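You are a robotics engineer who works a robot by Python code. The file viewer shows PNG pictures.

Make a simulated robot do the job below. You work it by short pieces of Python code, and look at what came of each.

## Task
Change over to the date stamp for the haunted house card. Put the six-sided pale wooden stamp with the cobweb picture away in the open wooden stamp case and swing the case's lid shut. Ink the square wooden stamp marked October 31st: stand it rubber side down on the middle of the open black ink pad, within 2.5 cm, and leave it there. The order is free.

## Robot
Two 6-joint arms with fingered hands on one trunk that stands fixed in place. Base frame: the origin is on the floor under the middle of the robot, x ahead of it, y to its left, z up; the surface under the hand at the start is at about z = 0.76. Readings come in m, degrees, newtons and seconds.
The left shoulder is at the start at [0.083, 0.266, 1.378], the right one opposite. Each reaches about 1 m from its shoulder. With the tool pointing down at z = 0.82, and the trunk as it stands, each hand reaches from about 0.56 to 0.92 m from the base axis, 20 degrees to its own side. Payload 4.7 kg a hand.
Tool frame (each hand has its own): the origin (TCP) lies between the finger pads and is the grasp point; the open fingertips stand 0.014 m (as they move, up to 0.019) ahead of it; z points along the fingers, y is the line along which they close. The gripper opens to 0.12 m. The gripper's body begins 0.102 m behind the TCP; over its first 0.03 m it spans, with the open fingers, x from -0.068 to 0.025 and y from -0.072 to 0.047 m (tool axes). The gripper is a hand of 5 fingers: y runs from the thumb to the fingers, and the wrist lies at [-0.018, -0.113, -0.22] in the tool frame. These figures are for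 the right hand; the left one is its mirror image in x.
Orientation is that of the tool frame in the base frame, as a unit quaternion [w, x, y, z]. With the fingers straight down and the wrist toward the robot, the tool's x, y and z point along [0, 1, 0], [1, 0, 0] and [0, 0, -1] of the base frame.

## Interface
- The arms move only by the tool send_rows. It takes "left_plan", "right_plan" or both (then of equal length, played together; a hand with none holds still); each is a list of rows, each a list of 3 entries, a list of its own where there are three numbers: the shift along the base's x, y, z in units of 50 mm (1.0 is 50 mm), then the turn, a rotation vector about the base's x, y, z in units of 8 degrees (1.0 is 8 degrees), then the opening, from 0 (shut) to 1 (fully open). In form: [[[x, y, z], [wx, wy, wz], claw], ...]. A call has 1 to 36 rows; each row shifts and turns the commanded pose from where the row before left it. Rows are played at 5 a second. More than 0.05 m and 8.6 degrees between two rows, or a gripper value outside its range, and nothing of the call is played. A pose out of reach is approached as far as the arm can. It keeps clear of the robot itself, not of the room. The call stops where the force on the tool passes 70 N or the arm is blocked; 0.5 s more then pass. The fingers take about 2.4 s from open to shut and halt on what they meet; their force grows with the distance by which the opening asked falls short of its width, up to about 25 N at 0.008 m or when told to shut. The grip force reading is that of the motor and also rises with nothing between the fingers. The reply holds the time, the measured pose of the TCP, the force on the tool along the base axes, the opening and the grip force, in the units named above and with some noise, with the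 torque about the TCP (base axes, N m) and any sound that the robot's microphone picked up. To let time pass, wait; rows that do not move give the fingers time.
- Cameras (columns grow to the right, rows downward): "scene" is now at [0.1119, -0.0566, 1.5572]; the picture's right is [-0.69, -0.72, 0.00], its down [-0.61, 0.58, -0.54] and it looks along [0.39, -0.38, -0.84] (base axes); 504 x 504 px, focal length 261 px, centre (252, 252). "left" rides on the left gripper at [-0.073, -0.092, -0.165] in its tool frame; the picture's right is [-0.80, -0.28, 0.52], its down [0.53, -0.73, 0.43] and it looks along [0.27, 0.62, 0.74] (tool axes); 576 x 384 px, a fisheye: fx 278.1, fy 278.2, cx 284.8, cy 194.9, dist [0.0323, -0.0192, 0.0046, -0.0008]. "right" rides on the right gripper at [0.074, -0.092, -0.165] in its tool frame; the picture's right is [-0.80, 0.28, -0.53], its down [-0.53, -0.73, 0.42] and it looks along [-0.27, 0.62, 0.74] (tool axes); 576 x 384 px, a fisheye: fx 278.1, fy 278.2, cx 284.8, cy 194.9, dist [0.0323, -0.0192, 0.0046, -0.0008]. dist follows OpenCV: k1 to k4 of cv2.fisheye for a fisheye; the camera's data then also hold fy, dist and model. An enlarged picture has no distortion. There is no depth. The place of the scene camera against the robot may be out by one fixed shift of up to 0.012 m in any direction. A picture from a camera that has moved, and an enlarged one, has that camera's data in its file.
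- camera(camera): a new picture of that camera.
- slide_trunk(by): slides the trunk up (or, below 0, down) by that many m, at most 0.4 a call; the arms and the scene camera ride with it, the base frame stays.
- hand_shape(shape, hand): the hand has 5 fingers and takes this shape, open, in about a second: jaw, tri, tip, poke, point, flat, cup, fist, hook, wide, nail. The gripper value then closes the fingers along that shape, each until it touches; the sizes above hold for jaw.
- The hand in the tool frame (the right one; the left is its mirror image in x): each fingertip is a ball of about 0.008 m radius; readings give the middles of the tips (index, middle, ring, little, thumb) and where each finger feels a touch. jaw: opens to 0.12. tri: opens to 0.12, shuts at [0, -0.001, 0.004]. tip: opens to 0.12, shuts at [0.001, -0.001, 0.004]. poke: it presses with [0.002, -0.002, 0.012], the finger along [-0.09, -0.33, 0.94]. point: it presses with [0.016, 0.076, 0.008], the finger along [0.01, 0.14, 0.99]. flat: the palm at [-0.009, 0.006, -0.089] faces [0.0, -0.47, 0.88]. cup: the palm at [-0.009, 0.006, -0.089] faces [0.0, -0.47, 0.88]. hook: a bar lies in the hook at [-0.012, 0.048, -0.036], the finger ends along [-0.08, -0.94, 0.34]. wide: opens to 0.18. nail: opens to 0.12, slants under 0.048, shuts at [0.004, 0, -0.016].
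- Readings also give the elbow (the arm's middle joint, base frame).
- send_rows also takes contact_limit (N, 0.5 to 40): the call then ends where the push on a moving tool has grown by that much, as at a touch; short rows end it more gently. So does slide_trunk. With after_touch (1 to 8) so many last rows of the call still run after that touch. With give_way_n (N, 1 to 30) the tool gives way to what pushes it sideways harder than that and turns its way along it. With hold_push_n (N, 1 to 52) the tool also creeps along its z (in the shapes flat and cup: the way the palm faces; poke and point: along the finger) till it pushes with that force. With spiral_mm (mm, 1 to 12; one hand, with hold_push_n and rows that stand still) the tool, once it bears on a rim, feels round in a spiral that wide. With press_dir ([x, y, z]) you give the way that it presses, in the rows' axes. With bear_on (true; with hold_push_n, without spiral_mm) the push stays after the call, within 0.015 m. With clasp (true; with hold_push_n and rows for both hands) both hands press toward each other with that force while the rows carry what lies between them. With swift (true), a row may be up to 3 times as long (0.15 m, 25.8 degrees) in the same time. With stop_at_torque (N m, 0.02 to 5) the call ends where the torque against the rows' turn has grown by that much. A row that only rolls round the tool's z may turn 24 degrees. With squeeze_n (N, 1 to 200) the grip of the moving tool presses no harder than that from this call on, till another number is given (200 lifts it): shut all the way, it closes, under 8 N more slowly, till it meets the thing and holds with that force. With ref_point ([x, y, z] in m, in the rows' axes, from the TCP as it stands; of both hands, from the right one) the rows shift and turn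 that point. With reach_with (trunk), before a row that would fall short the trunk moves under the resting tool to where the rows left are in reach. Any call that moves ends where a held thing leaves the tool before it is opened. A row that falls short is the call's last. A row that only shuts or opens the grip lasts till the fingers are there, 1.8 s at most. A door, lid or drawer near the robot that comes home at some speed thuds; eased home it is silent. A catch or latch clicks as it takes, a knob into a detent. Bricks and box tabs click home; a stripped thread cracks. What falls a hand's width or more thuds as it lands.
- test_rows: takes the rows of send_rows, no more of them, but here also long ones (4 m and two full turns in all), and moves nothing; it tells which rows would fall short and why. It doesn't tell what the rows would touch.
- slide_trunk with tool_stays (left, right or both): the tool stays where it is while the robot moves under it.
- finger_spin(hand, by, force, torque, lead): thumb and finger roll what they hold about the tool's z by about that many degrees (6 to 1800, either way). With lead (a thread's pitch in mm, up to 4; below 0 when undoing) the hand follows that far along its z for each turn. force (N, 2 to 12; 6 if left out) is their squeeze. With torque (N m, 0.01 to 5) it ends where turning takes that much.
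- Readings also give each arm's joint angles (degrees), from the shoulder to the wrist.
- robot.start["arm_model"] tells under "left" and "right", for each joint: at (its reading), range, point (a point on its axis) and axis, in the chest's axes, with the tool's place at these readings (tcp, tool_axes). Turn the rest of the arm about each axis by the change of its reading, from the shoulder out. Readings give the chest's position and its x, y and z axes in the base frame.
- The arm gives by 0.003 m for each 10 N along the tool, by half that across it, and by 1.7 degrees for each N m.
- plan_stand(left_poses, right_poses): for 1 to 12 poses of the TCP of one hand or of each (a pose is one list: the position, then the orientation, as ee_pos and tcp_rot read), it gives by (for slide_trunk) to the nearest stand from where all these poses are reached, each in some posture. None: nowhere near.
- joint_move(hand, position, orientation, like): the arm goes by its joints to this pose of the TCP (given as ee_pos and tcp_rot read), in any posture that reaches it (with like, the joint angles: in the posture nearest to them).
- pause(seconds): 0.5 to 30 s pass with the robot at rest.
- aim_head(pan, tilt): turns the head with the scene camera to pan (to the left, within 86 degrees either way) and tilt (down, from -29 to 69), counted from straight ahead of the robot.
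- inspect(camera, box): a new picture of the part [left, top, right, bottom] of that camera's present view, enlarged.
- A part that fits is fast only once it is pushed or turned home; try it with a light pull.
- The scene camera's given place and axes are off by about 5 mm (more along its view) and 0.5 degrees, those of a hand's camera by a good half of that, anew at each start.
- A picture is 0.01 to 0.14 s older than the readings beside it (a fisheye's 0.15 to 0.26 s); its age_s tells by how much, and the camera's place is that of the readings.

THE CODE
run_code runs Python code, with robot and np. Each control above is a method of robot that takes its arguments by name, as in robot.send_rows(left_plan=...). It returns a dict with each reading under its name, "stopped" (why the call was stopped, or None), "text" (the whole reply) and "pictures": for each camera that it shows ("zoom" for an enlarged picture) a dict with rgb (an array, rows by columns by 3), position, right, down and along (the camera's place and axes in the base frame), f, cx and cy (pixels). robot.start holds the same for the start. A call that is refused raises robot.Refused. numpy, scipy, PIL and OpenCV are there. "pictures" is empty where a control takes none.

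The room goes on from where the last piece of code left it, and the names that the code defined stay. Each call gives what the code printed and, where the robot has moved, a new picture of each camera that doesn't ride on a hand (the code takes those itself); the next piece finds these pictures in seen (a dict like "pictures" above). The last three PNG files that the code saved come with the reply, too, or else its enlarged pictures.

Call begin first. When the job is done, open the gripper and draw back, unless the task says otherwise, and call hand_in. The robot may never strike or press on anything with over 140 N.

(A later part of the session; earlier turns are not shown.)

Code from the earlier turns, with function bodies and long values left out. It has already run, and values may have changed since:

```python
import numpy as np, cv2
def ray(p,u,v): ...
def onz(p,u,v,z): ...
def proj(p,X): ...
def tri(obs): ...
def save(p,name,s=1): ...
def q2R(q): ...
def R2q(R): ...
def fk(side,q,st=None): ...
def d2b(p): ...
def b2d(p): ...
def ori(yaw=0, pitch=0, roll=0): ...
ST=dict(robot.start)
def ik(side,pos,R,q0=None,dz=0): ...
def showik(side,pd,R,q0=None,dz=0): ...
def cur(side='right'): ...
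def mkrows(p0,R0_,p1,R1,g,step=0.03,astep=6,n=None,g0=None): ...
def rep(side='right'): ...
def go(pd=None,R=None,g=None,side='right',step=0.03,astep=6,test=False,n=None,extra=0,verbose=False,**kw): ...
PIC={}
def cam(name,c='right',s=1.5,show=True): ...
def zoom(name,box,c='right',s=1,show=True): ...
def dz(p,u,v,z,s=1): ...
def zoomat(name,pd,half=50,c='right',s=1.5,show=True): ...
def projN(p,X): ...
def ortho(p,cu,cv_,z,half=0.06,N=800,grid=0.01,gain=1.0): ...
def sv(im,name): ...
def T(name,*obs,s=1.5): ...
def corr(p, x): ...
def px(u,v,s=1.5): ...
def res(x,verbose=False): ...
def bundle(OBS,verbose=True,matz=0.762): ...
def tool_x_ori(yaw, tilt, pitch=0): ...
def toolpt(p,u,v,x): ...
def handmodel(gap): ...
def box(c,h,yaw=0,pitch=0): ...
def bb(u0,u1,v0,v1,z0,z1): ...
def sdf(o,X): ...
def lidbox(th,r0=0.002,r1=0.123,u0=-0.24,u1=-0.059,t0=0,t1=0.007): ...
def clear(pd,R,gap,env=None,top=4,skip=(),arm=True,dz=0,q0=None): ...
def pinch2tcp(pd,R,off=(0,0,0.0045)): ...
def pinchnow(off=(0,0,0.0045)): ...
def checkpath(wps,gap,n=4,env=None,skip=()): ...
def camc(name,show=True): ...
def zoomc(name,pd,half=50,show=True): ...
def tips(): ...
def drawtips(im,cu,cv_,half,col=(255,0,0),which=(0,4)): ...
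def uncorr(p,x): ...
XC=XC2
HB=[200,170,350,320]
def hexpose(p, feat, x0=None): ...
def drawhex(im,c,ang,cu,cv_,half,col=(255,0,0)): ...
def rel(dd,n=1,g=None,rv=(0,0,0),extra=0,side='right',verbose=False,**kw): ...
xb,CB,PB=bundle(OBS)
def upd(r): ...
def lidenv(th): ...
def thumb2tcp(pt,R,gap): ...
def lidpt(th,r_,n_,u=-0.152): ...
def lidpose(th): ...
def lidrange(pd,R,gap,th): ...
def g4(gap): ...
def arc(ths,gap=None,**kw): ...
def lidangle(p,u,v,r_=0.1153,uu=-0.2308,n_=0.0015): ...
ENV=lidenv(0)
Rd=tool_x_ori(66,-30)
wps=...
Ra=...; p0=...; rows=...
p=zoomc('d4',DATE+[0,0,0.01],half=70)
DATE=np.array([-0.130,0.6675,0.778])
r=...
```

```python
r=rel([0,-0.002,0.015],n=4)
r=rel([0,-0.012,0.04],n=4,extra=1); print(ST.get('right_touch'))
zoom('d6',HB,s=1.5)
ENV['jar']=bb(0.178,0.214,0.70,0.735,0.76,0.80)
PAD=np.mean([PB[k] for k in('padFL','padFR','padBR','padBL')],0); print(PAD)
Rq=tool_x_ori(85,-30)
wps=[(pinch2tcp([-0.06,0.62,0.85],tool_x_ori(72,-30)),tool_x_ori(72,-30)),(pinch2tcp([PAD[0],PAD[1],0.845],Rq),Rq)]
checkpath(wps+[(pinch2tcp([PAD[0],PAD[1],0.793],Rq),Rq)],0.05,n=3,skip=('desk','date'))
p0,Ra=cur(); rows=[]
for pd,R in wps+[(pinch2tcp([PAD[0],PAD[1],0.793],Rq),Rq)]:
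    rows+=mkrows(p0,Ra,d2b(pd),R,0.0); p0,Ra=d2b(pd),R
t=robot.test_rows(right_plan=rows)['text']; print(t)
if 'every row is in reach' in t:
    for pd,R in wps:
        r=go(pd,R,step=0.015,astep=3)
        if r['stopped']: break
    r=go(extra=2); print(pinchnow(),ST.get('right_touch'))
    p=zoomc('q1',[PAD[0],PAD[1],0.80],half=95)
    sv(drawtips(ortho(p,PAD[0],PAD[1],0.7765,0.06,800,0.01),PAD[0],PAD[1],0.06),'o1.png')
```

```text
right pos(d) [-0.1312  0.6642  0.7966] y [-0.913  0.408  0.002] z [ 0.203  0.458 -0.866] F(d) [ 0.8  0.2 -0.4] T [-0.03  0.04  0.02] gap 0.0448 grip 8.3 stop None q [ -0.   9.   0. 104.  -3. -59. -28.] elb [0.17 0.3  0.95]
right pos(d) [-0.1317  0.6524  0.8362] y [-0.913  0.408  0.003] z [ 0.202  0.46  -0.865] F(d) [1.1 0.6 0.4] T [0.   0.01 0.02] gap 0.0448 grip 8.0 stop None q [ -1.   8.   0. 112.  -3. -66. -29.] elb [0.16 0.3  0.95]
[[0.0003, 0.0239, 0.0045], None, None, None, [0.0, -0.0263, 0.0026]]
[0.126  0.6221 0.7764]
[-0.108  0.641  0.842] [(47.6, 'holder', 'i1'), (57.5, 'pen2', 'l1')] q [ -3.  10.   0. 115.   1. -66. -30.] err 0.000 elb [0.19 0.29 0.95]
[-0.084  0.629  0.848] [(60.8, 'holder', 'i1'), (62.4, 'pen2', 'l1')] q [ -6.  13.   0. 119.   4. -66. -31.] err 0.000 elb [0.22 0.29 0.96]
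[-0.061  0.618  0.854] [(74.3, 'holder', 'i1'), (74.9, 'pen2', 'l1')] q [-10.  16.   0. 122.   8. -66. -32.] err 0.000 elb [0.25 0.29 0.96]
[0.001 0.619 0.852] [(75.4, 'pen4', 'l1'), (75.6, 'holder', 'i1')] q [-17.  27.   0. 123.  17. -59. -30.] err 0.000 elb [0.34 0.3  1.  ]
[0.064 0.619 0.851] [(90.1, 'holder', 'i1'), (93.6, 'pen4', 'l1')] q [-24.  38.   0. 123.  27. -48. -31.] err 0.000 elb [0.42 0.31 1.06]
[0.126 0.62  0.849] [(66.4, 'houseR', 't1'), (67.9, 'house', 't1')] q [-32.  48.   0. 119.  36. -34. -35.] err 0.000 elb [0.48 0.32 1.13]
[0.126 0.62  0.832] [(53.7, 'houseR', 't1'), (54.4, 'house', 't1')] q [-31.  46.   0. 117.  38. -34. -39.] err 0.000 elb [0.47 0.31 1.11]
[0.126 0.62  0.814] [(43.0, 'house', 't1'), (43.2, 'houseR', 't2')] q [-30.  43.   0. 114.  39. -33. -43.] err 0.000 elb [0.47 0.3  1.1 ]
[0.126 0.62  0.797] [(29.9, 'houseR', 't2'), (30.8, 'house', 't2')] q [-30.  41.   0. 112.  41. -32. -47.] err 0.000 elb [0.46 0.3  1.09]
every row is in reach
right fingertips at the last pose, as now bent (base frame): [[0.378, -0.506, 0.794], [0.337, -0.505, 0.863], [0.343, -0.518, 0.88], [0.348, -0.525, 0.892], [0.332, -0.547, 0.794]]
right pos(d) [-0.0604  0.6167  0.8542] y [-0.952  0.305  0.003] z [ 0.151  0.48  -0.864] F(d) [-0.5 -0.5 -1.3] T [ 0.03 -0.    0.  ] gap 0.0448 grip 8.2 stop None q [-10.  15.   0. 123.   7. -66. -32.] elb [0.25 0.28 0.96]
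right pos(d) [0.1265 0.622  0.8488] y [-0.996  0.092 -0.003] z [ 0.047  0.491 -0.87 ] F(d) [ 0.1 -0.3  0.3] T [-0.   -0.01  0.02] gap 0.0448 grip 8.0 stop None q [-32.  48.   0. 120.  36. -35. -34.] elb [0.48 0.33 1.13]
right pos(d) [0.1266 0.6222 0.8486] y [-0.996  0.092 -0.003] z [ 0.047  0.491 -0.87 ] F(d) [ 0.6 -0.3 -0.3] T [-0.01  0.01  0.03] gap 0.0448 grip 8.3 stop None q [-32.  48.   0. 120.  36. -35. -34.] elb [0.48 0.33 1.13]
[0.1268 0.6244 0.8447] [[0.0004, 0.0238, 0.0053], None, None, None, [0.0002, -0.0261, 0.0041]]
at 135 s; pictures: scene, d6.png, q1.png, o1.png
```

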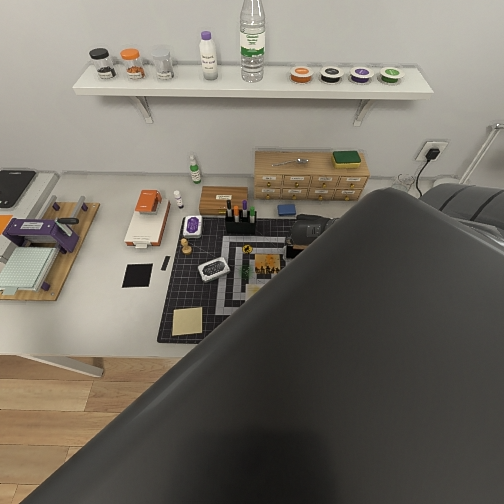

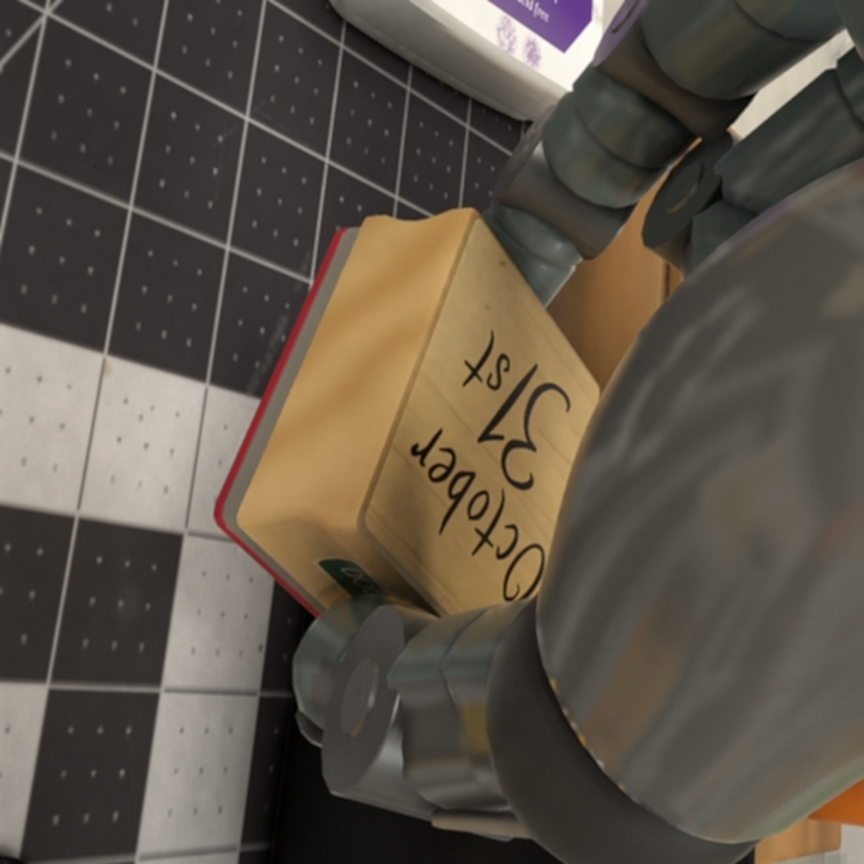

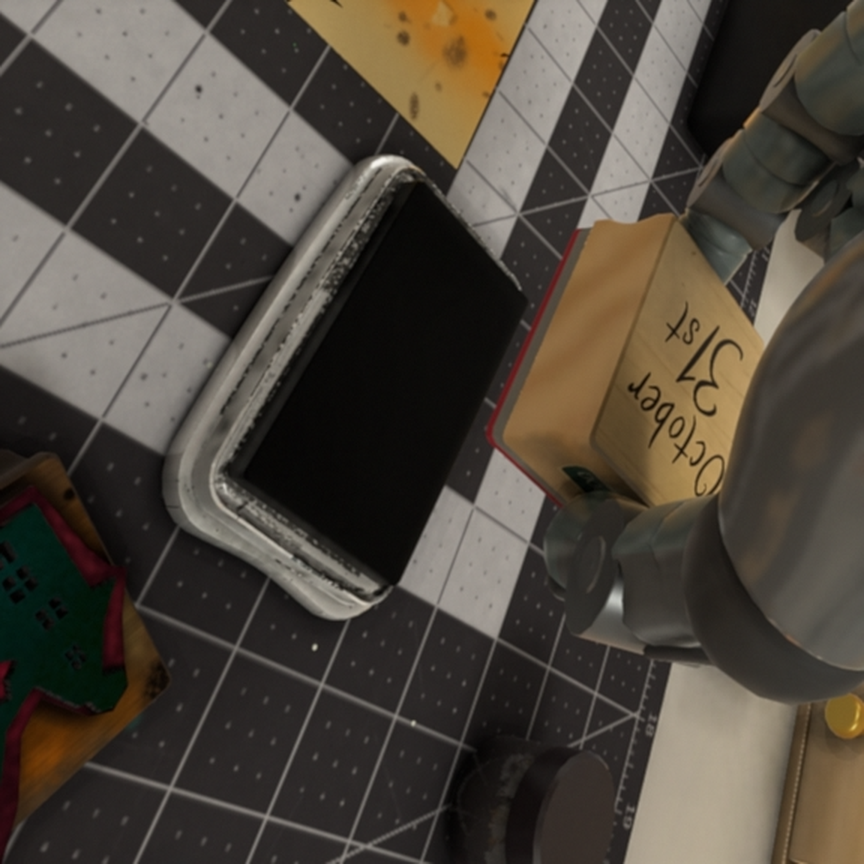

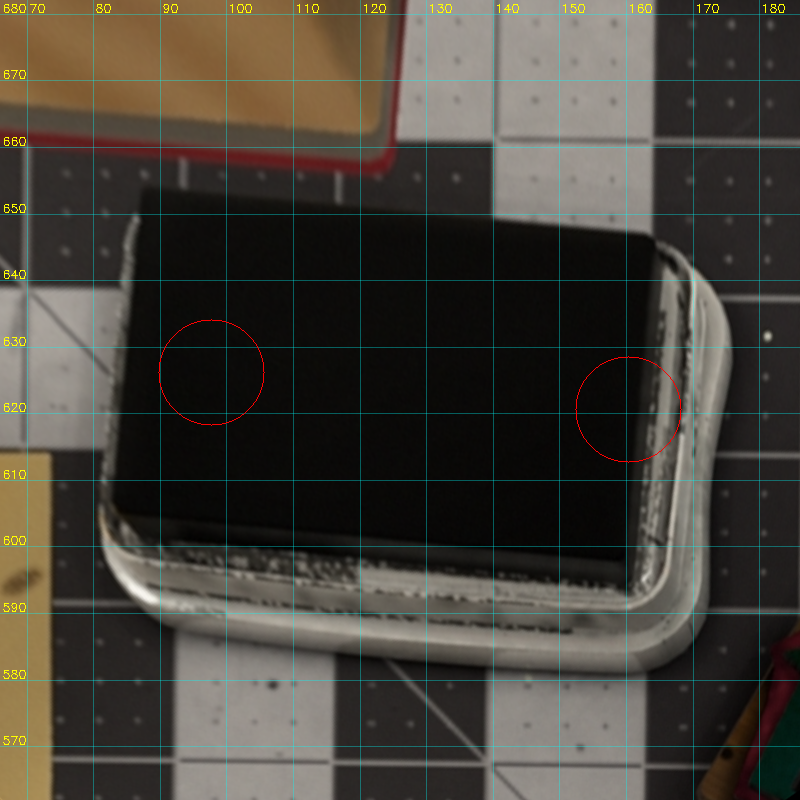

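```python
TP=np.array([0.1237,0.6233,0.812])
r=go(pinch2tcp(TP,Rq),Rq,step=0.005,contact_limit=3,extra=1); print(pinchnow())
d=TP-pinchnow(); d[2]=-0.004
r=rel(d,n=2,contact_limit=3); print(pinchnow())
r=rel([0,0,-0.019],n=14,contact_limit=3); print(pinchnow())
r=upd(robot.pause(seconds=0.8)); print(pinchnow(),ST.get('right_mean force'),ST.get('right_touch'))
p=zoomc('q2',[PAD[0],PAD[1],0.785],half=95)
```

```text
right pos(d) [0.1222 0.6214 0.8159] y [-0.996  0.09   0.001] z [ 0.044  0.499 -0.865] F(d) [-0.2 -0.5 -0.2] T [-0.01 -0.02 -0.03] gap 0.0451 grip 8.0 stop None q [-30.  43.   0. 115.  38. -34. -42.] elb [0.47 0.31 1.1 ]
[0.1223 0.6236 0.812 ]
right pos(d) [0.1238 0.6203 0.8124] y [-0.996  0.09  -0.001] z [ 0.046  0.498 -0.866] F(d) [-0.7  0.  -1.1] T [0.   0.01 0.02] gap 0.0437 grip 8.3 stop None q [-30.  43.   0. 115.  38. -33. -42.] elb [0.47 0.3  1.1 ]
[0.124  0.6225 0.8085]
right pos(d) [0.1242 0.621  0.7994] y [-0.996  0.09  -0.001] z [ 0.046  0.498 -0.866] F(d) [0.  0.7 1.4] T [ 0.    0.04 -0.01] gap 0.0432 grip 7.9 stop stopped in row 13 (right hand): the force on the tool changed by as much as was asked; the commanded pose now lies on the row's line, as far along as the tool got q [-30.  41.   0. 112.  39. -32. -46.] elb [0.46 0.3  1.09]
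[0.1244 0.6232 0.7955]
[0.1245 0.6232 0.7955] [0.14, -0.24, 1.8] [[-0.0004, 0.0238, 0.0052], None, None, None, [-0.0004, -0.0251, 0.0033]]
at 141 s; pictures: scene, q2.png
```

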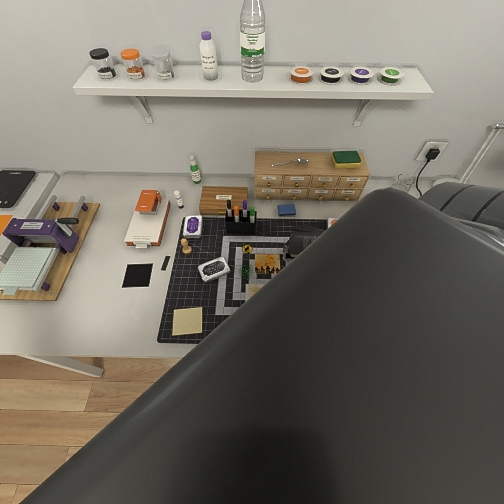

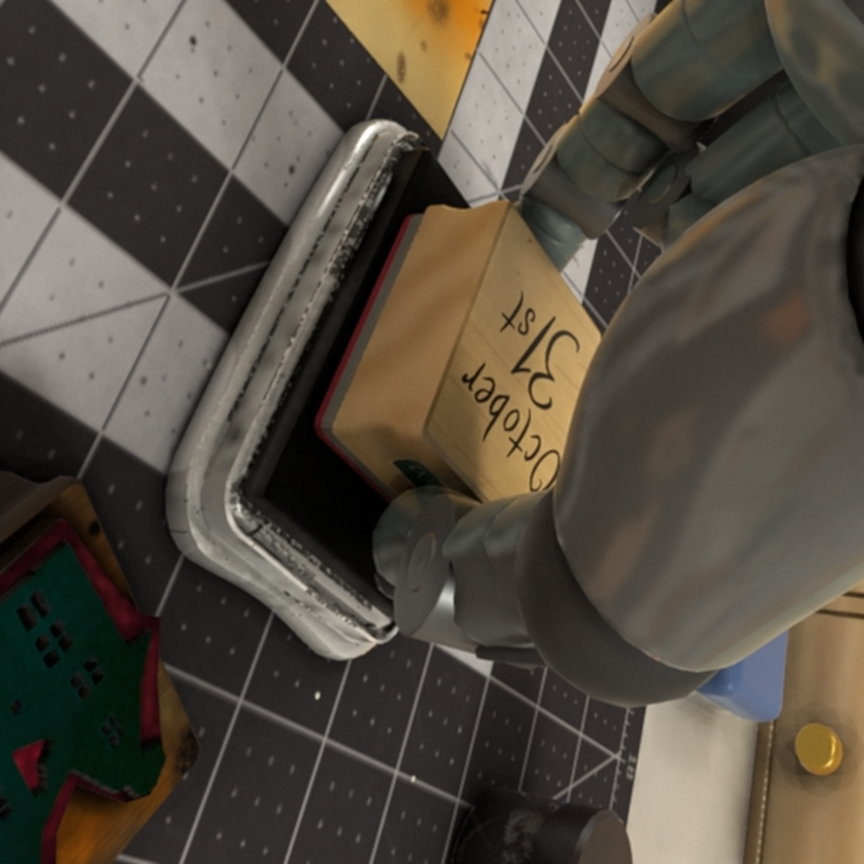

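```python
r=rel([0,0,0],g=0.54,extra=3); print(ST.get('right_touch'),ST.get('right_mean force'))
r=rel([0,0,0.035],n=7,contact_limit=4)
r=rel([0,0,0.035],n=3,extra=2)
p=zoomc('q3',[PAD[0],PAD[1],0.785],half=70)
wps=[([0.17,0.62,0.93],tool_x_ori(45,-15)),([0.22,0.62,0.93],ori(0))]
checkpath(wps,0.065,n=3,skip=('desk','date'))
```

```text
right pos(d) [0.1243 0.6211 0.7989] y [-0.996  0.09  -0.001] z [ 0.046  0.498 -0.866] F(d) [ 0.4  0.6 -0.4] T [-0.02  0.06  0.01] gap 0.0647 grip 0.0 stop None q [-30.  41.   0. 112.  39. -32. -46.] elb [0.46 0.3  1.09]
None [-0.05, -0.07, 0.36]
right pos(d) [0.125  0.6205 0.8336] y [-0.996  0.09  -0.001] z [ 0.046  0.498 -0.866] F(d) [-0.1  1.1  0.4] T [-0.02 -0.01  0.02] gap 0.0647 grip 0.0 stop None q [-31.  46.   0. 118.  36. -34. -38.] elb [0.48 0.31 1.11]
right pos(d) [0.1232 0.6207 0.866 ] y [-0.996  0.09  -0.001] z [ 0.046  0.498 -0.866] F(d) [ 0.4  0.1 -0.6] T [ 0.01 -0.02 -0.01] gap 0.0647 grip 0.1 stop None q [-32.  51.   0. 123.  34. -35. -29.] elb [0.49 0.33 1.14]
[0.139 0.62  0.887] [(90.9, 'houseR', 't1'), (94.4, 'house', 't1')] q [-33.  54.   0. 126.  24. -41.  -5.] err 0.000 elb [0.5  0.35 1.16]
[0.154 0.62  0.909] [(100.2, 'knobR', 't1'), (109.1, 'houseR', 't1')] q [-34.  59.   0. 130.  19. -48.  17.] err 0.000 elb [0.51 0.37 1.19]
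[0.17 0.62 0.93] [(109.4, 'knobR', 't1'), (130.6, 'houseR', 't1')] q [-35.  65.   0. 132.  18. -55.  37.] err 0.000 elb [0.52 0.39 1.23]
[0.187 0.62  0.93 ] [(104.7, 'knobR', 't1'), (124.9, 'jar', 'i1')] q [-36.  66.   0. 133.  15. -59.  55.] err 0.000 elb [0.52 0.39 1.24]
[0.203 0.62  0.93 ] [(101.9, 'knobR', 't1'), (123.2, 'jar', 'i1')] q [-37.  67.   0. 133.  14. -63.  71.] err 0.000 elb [0.52 0.39 1.25]
[0.22 0.62 0.93] [(97.7, 'knobR', 'i1'), (122.1, 'jar', 'i1')] q [-38.  69.   0. 133.  15. -67.  87.] err 0.000 elb [0.53 0.39 1.26]
at 147 s; pictures: scene, q3.png
```

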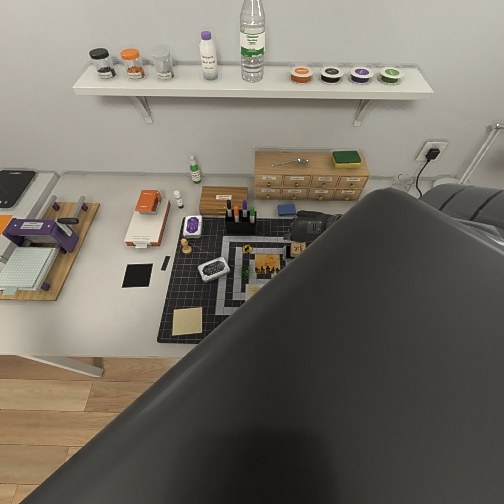

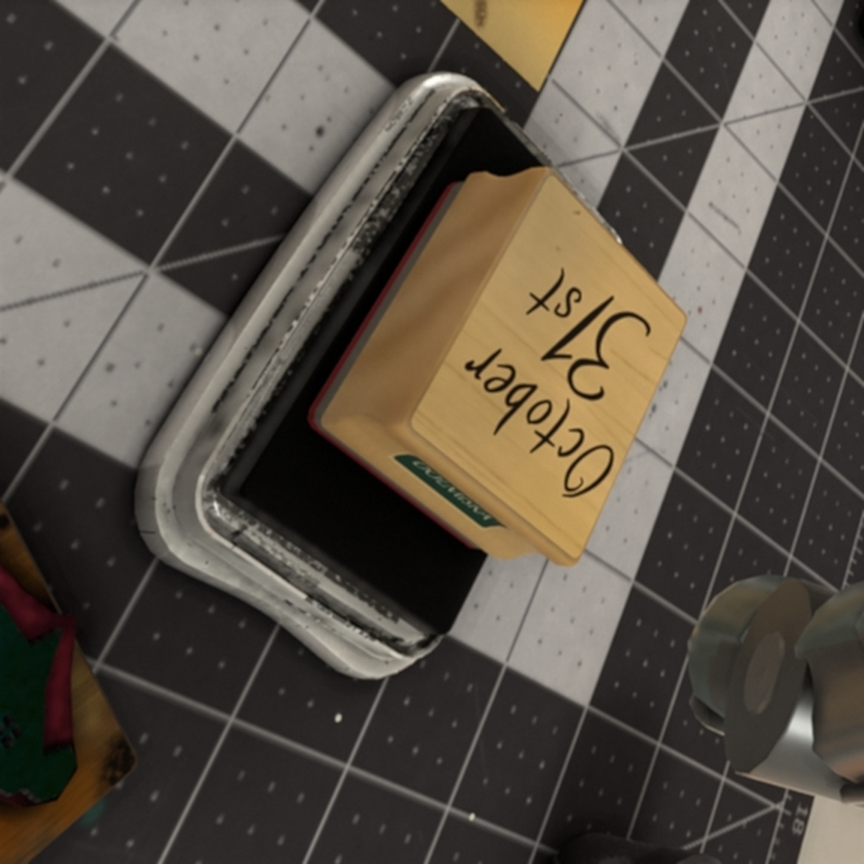

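```python
for pd,R in wps: r=go(pd,R,step=0.02,astep=5)
r=go(extra=2)
p=zoomc('q4',[PAD[0],PAD[1],0.785],half=55,show=False)
sv(np.hstack([ortho(p,PAD[0],PAD[1],0.778,0.06,700,0.01),ortho(p,PAD[0],PAD[1],0.803,0.06,700,0.01)]),'o1.png')
r=go([0.15,0.66,1.02],ori(0),step=0.02)
upd(robot.hand_shape(shape='jaw',hand='right')); r=go(g=1.0,extra=3,squeeze_n=200)
cam('fin',show=False)
sv(np.vstack([PIC['a3']['rgb'],PIC['fin']['rgb']]).astype(np.uint8).repeat(2,0).repeat(2,1),'cmp.png')
zoom('fins',[160,140,340,320],c='scene',show=False)
sv(cv2.resize(np.hstack([PIC['z0']['rgb'],PIC['fins']['rgb']]).astype(np.uint8),None,fx=1.5,fy=1.5),'cmp2.png')
```

```text
right pos(d) [0.1709 0.6208 0.9321] y [-0.708  0.706 -0.002] z [ 0.185  0.183 -0.965] F(d) [ 0.2 -0.2 -0.1] T [ 0.01 -0.01  0.01] gap 0.0647 grip 0.0 stop None q [-36.  67.   0. 133.  17. -54.  39.] elb [0.52 0.4  1.24]
right pos(d) [0.2213 0.6198 0.9307] y [-0.002  1.    -0.001] z [ 0.002 -0.001 -1.   ] F(d) [-0.  -0.3 -0.1] T [-0.02  0.01 -0.02] gap 0.0647 grip 0.2 stop None q [-39.  69.   0. 133.  14. -67.  88.] elb [0.53 0.4  1.26]
right pos(d) [0.2212 0.6192 0.9304] y [-0.005  1.     0.   ] z [ 0.004  0.    -1.   ] F(d) [ 0.5  0.2 -0.4] T [0.   0.   0.03] gap 0.0647 grip 0.0 stop None q [-39.  69.   0. 134.  14. -67.  88.] elb [0.53 0.4  1.26]
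right pos(d) [0.1505 0.6602 1.02  ] y [ 0.007  1.    -0.001] z [-0.003 -0.001 -1.   ] F(d) [0.8 0.2 0.3] T [-0.03 -0.01 -0.03] gap 0.0647 grip 0.1 stop None q [-25.  81.   0. 138.  30. -79.  93.] elb [0.48 0.49 1.31]
right pos(d) [0.1504 0.6601 1.0199] y [ 0.007  1.    -0.001] z [-0.003 -0.001 -1.   ] F(d) [-0.9 -0.1  0. ] T [0.02 0.02 0.02] gap 0.1143 grip 0.0 stop None q [-25.  81.   0. 138.  30. -79.  93.] elb [0.48 0.49 1.31]
at 157 s; pictures: scene, o1.png, cmp.png, cmp2.png
```

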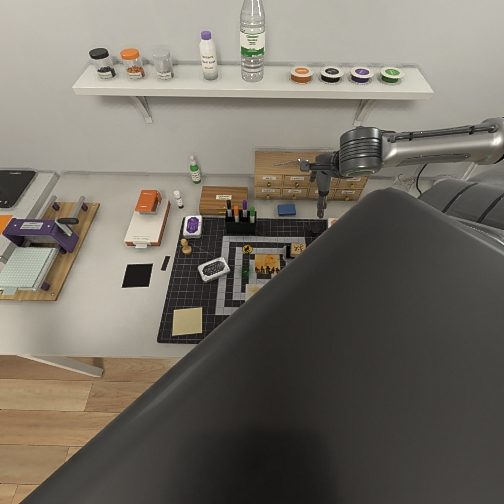

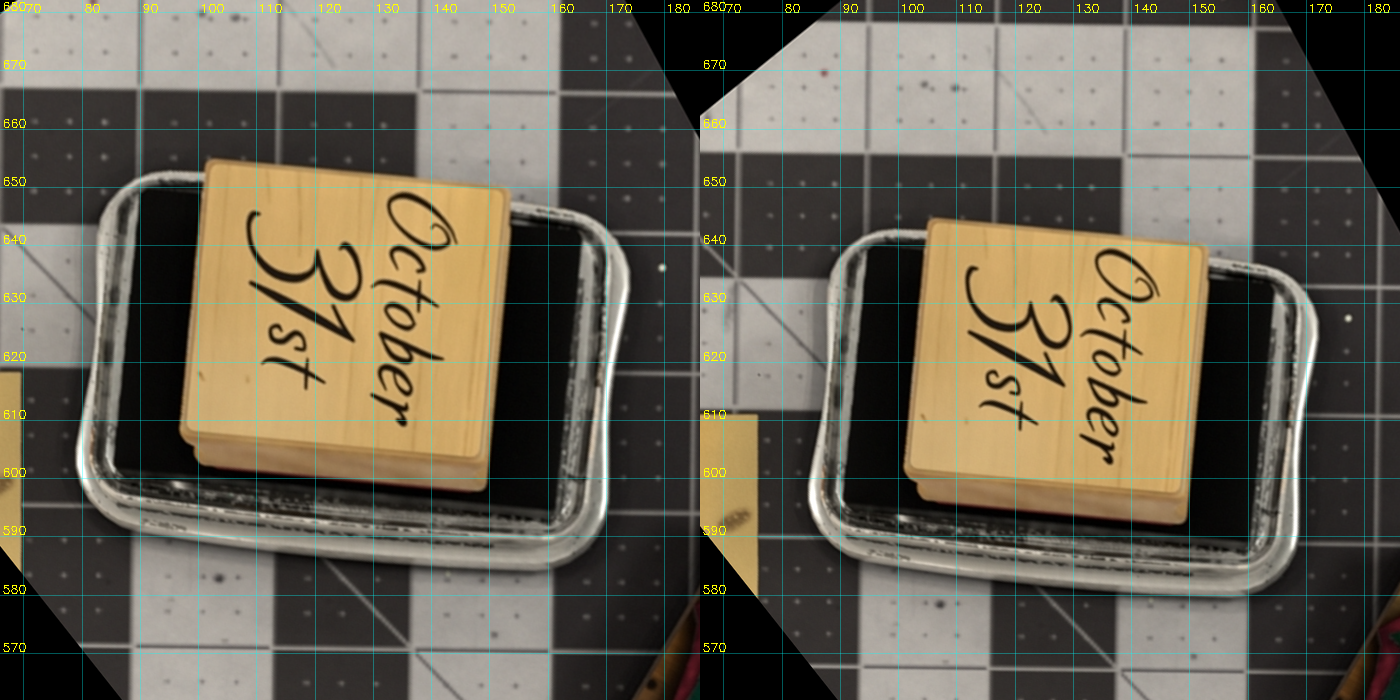

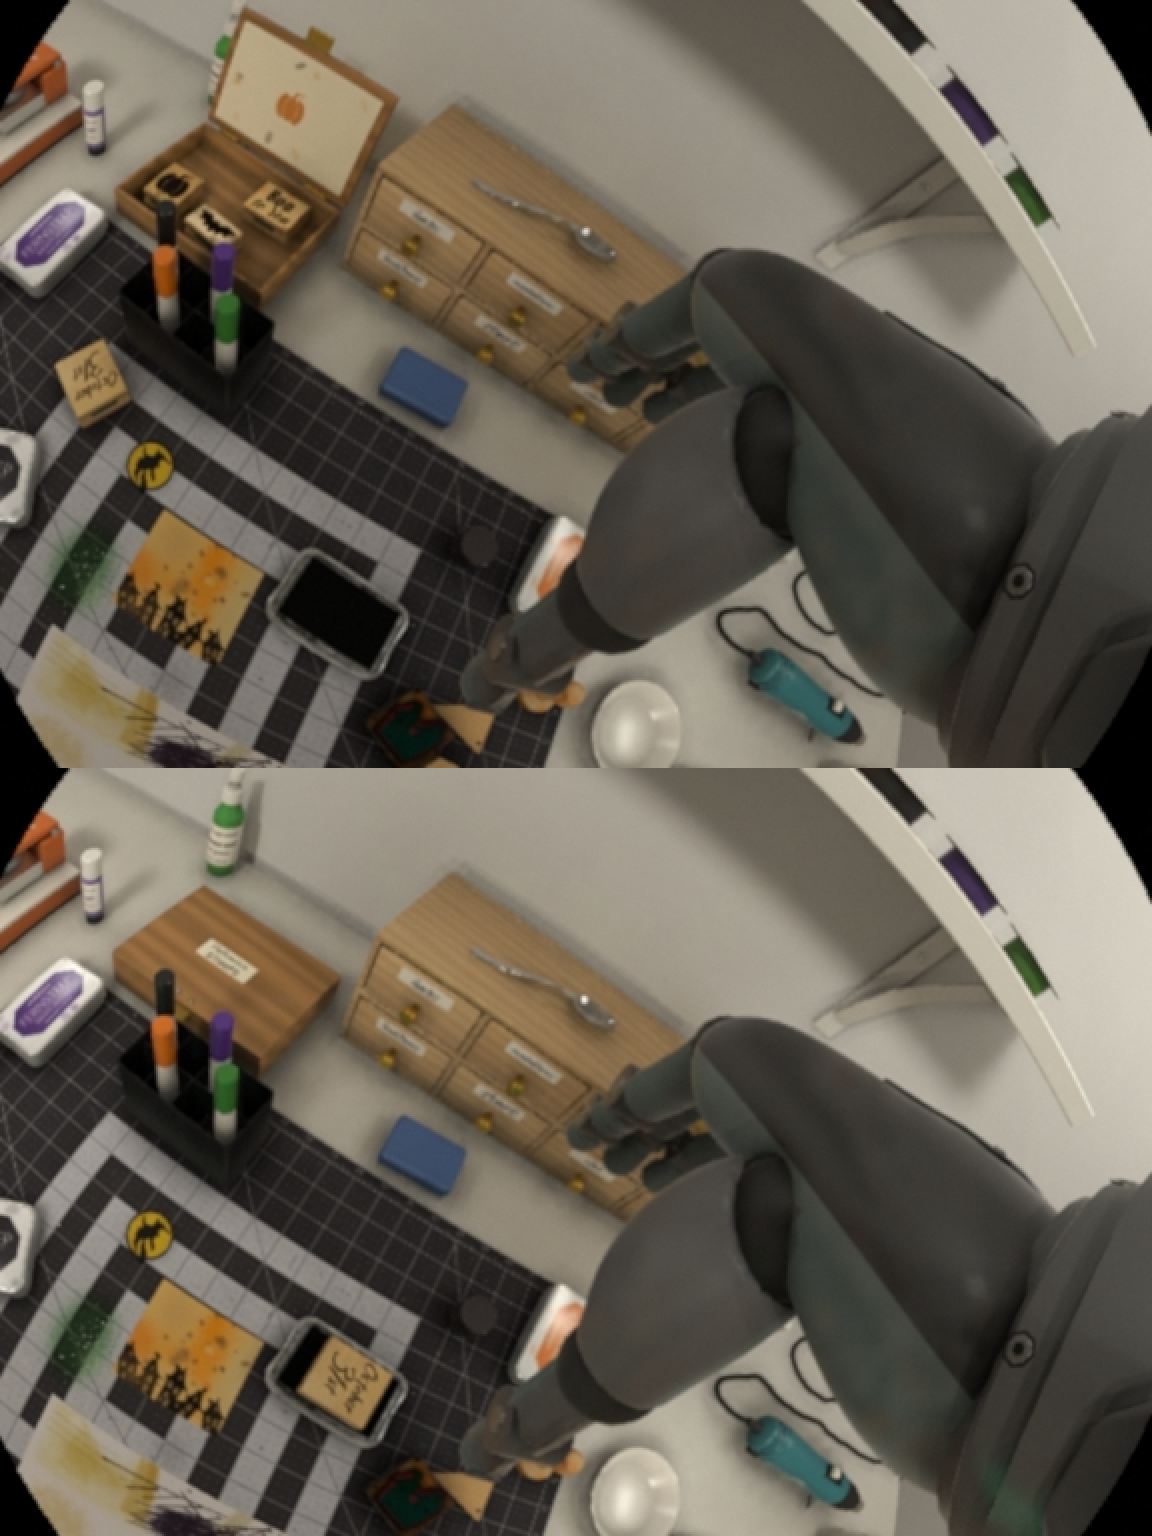

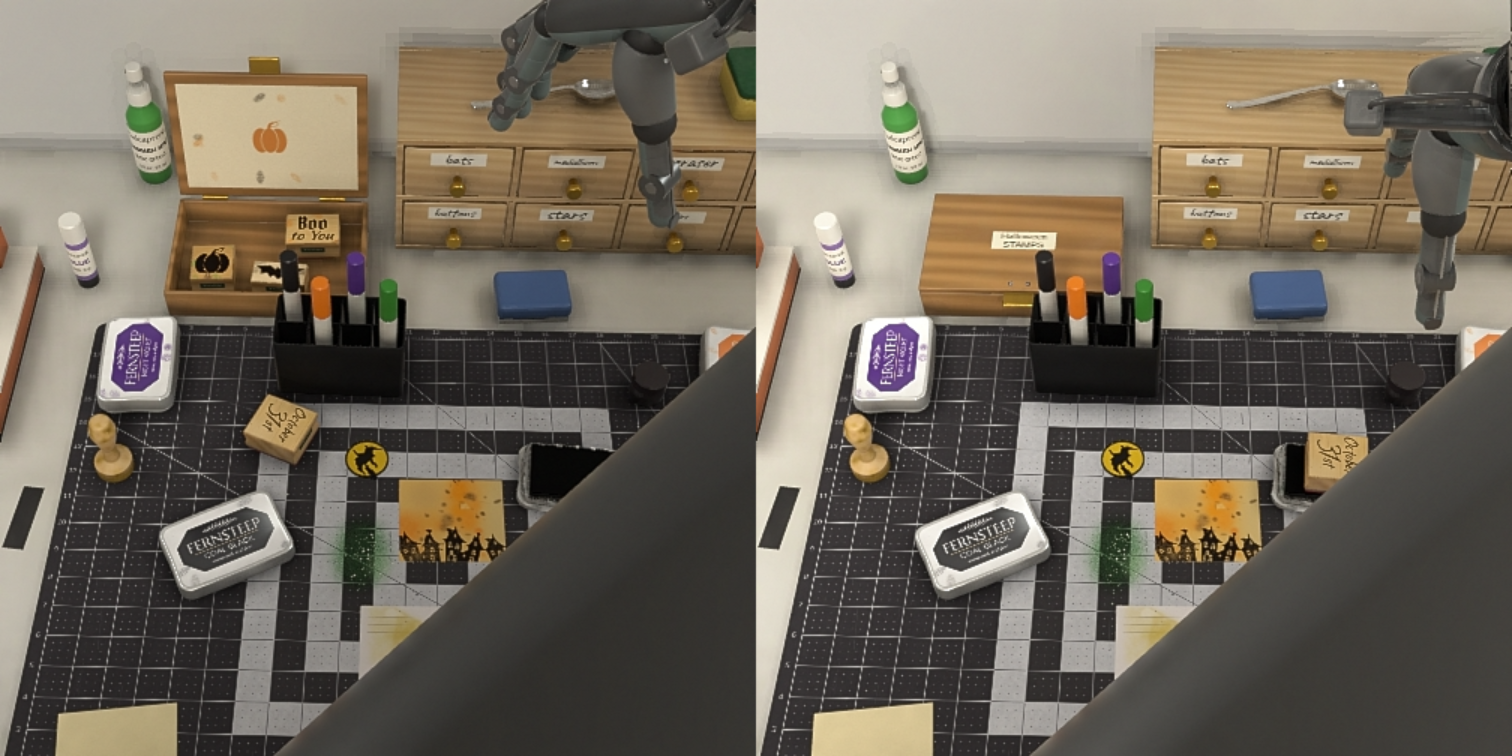

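Request:
hand_in()

```text
Handed in.
```

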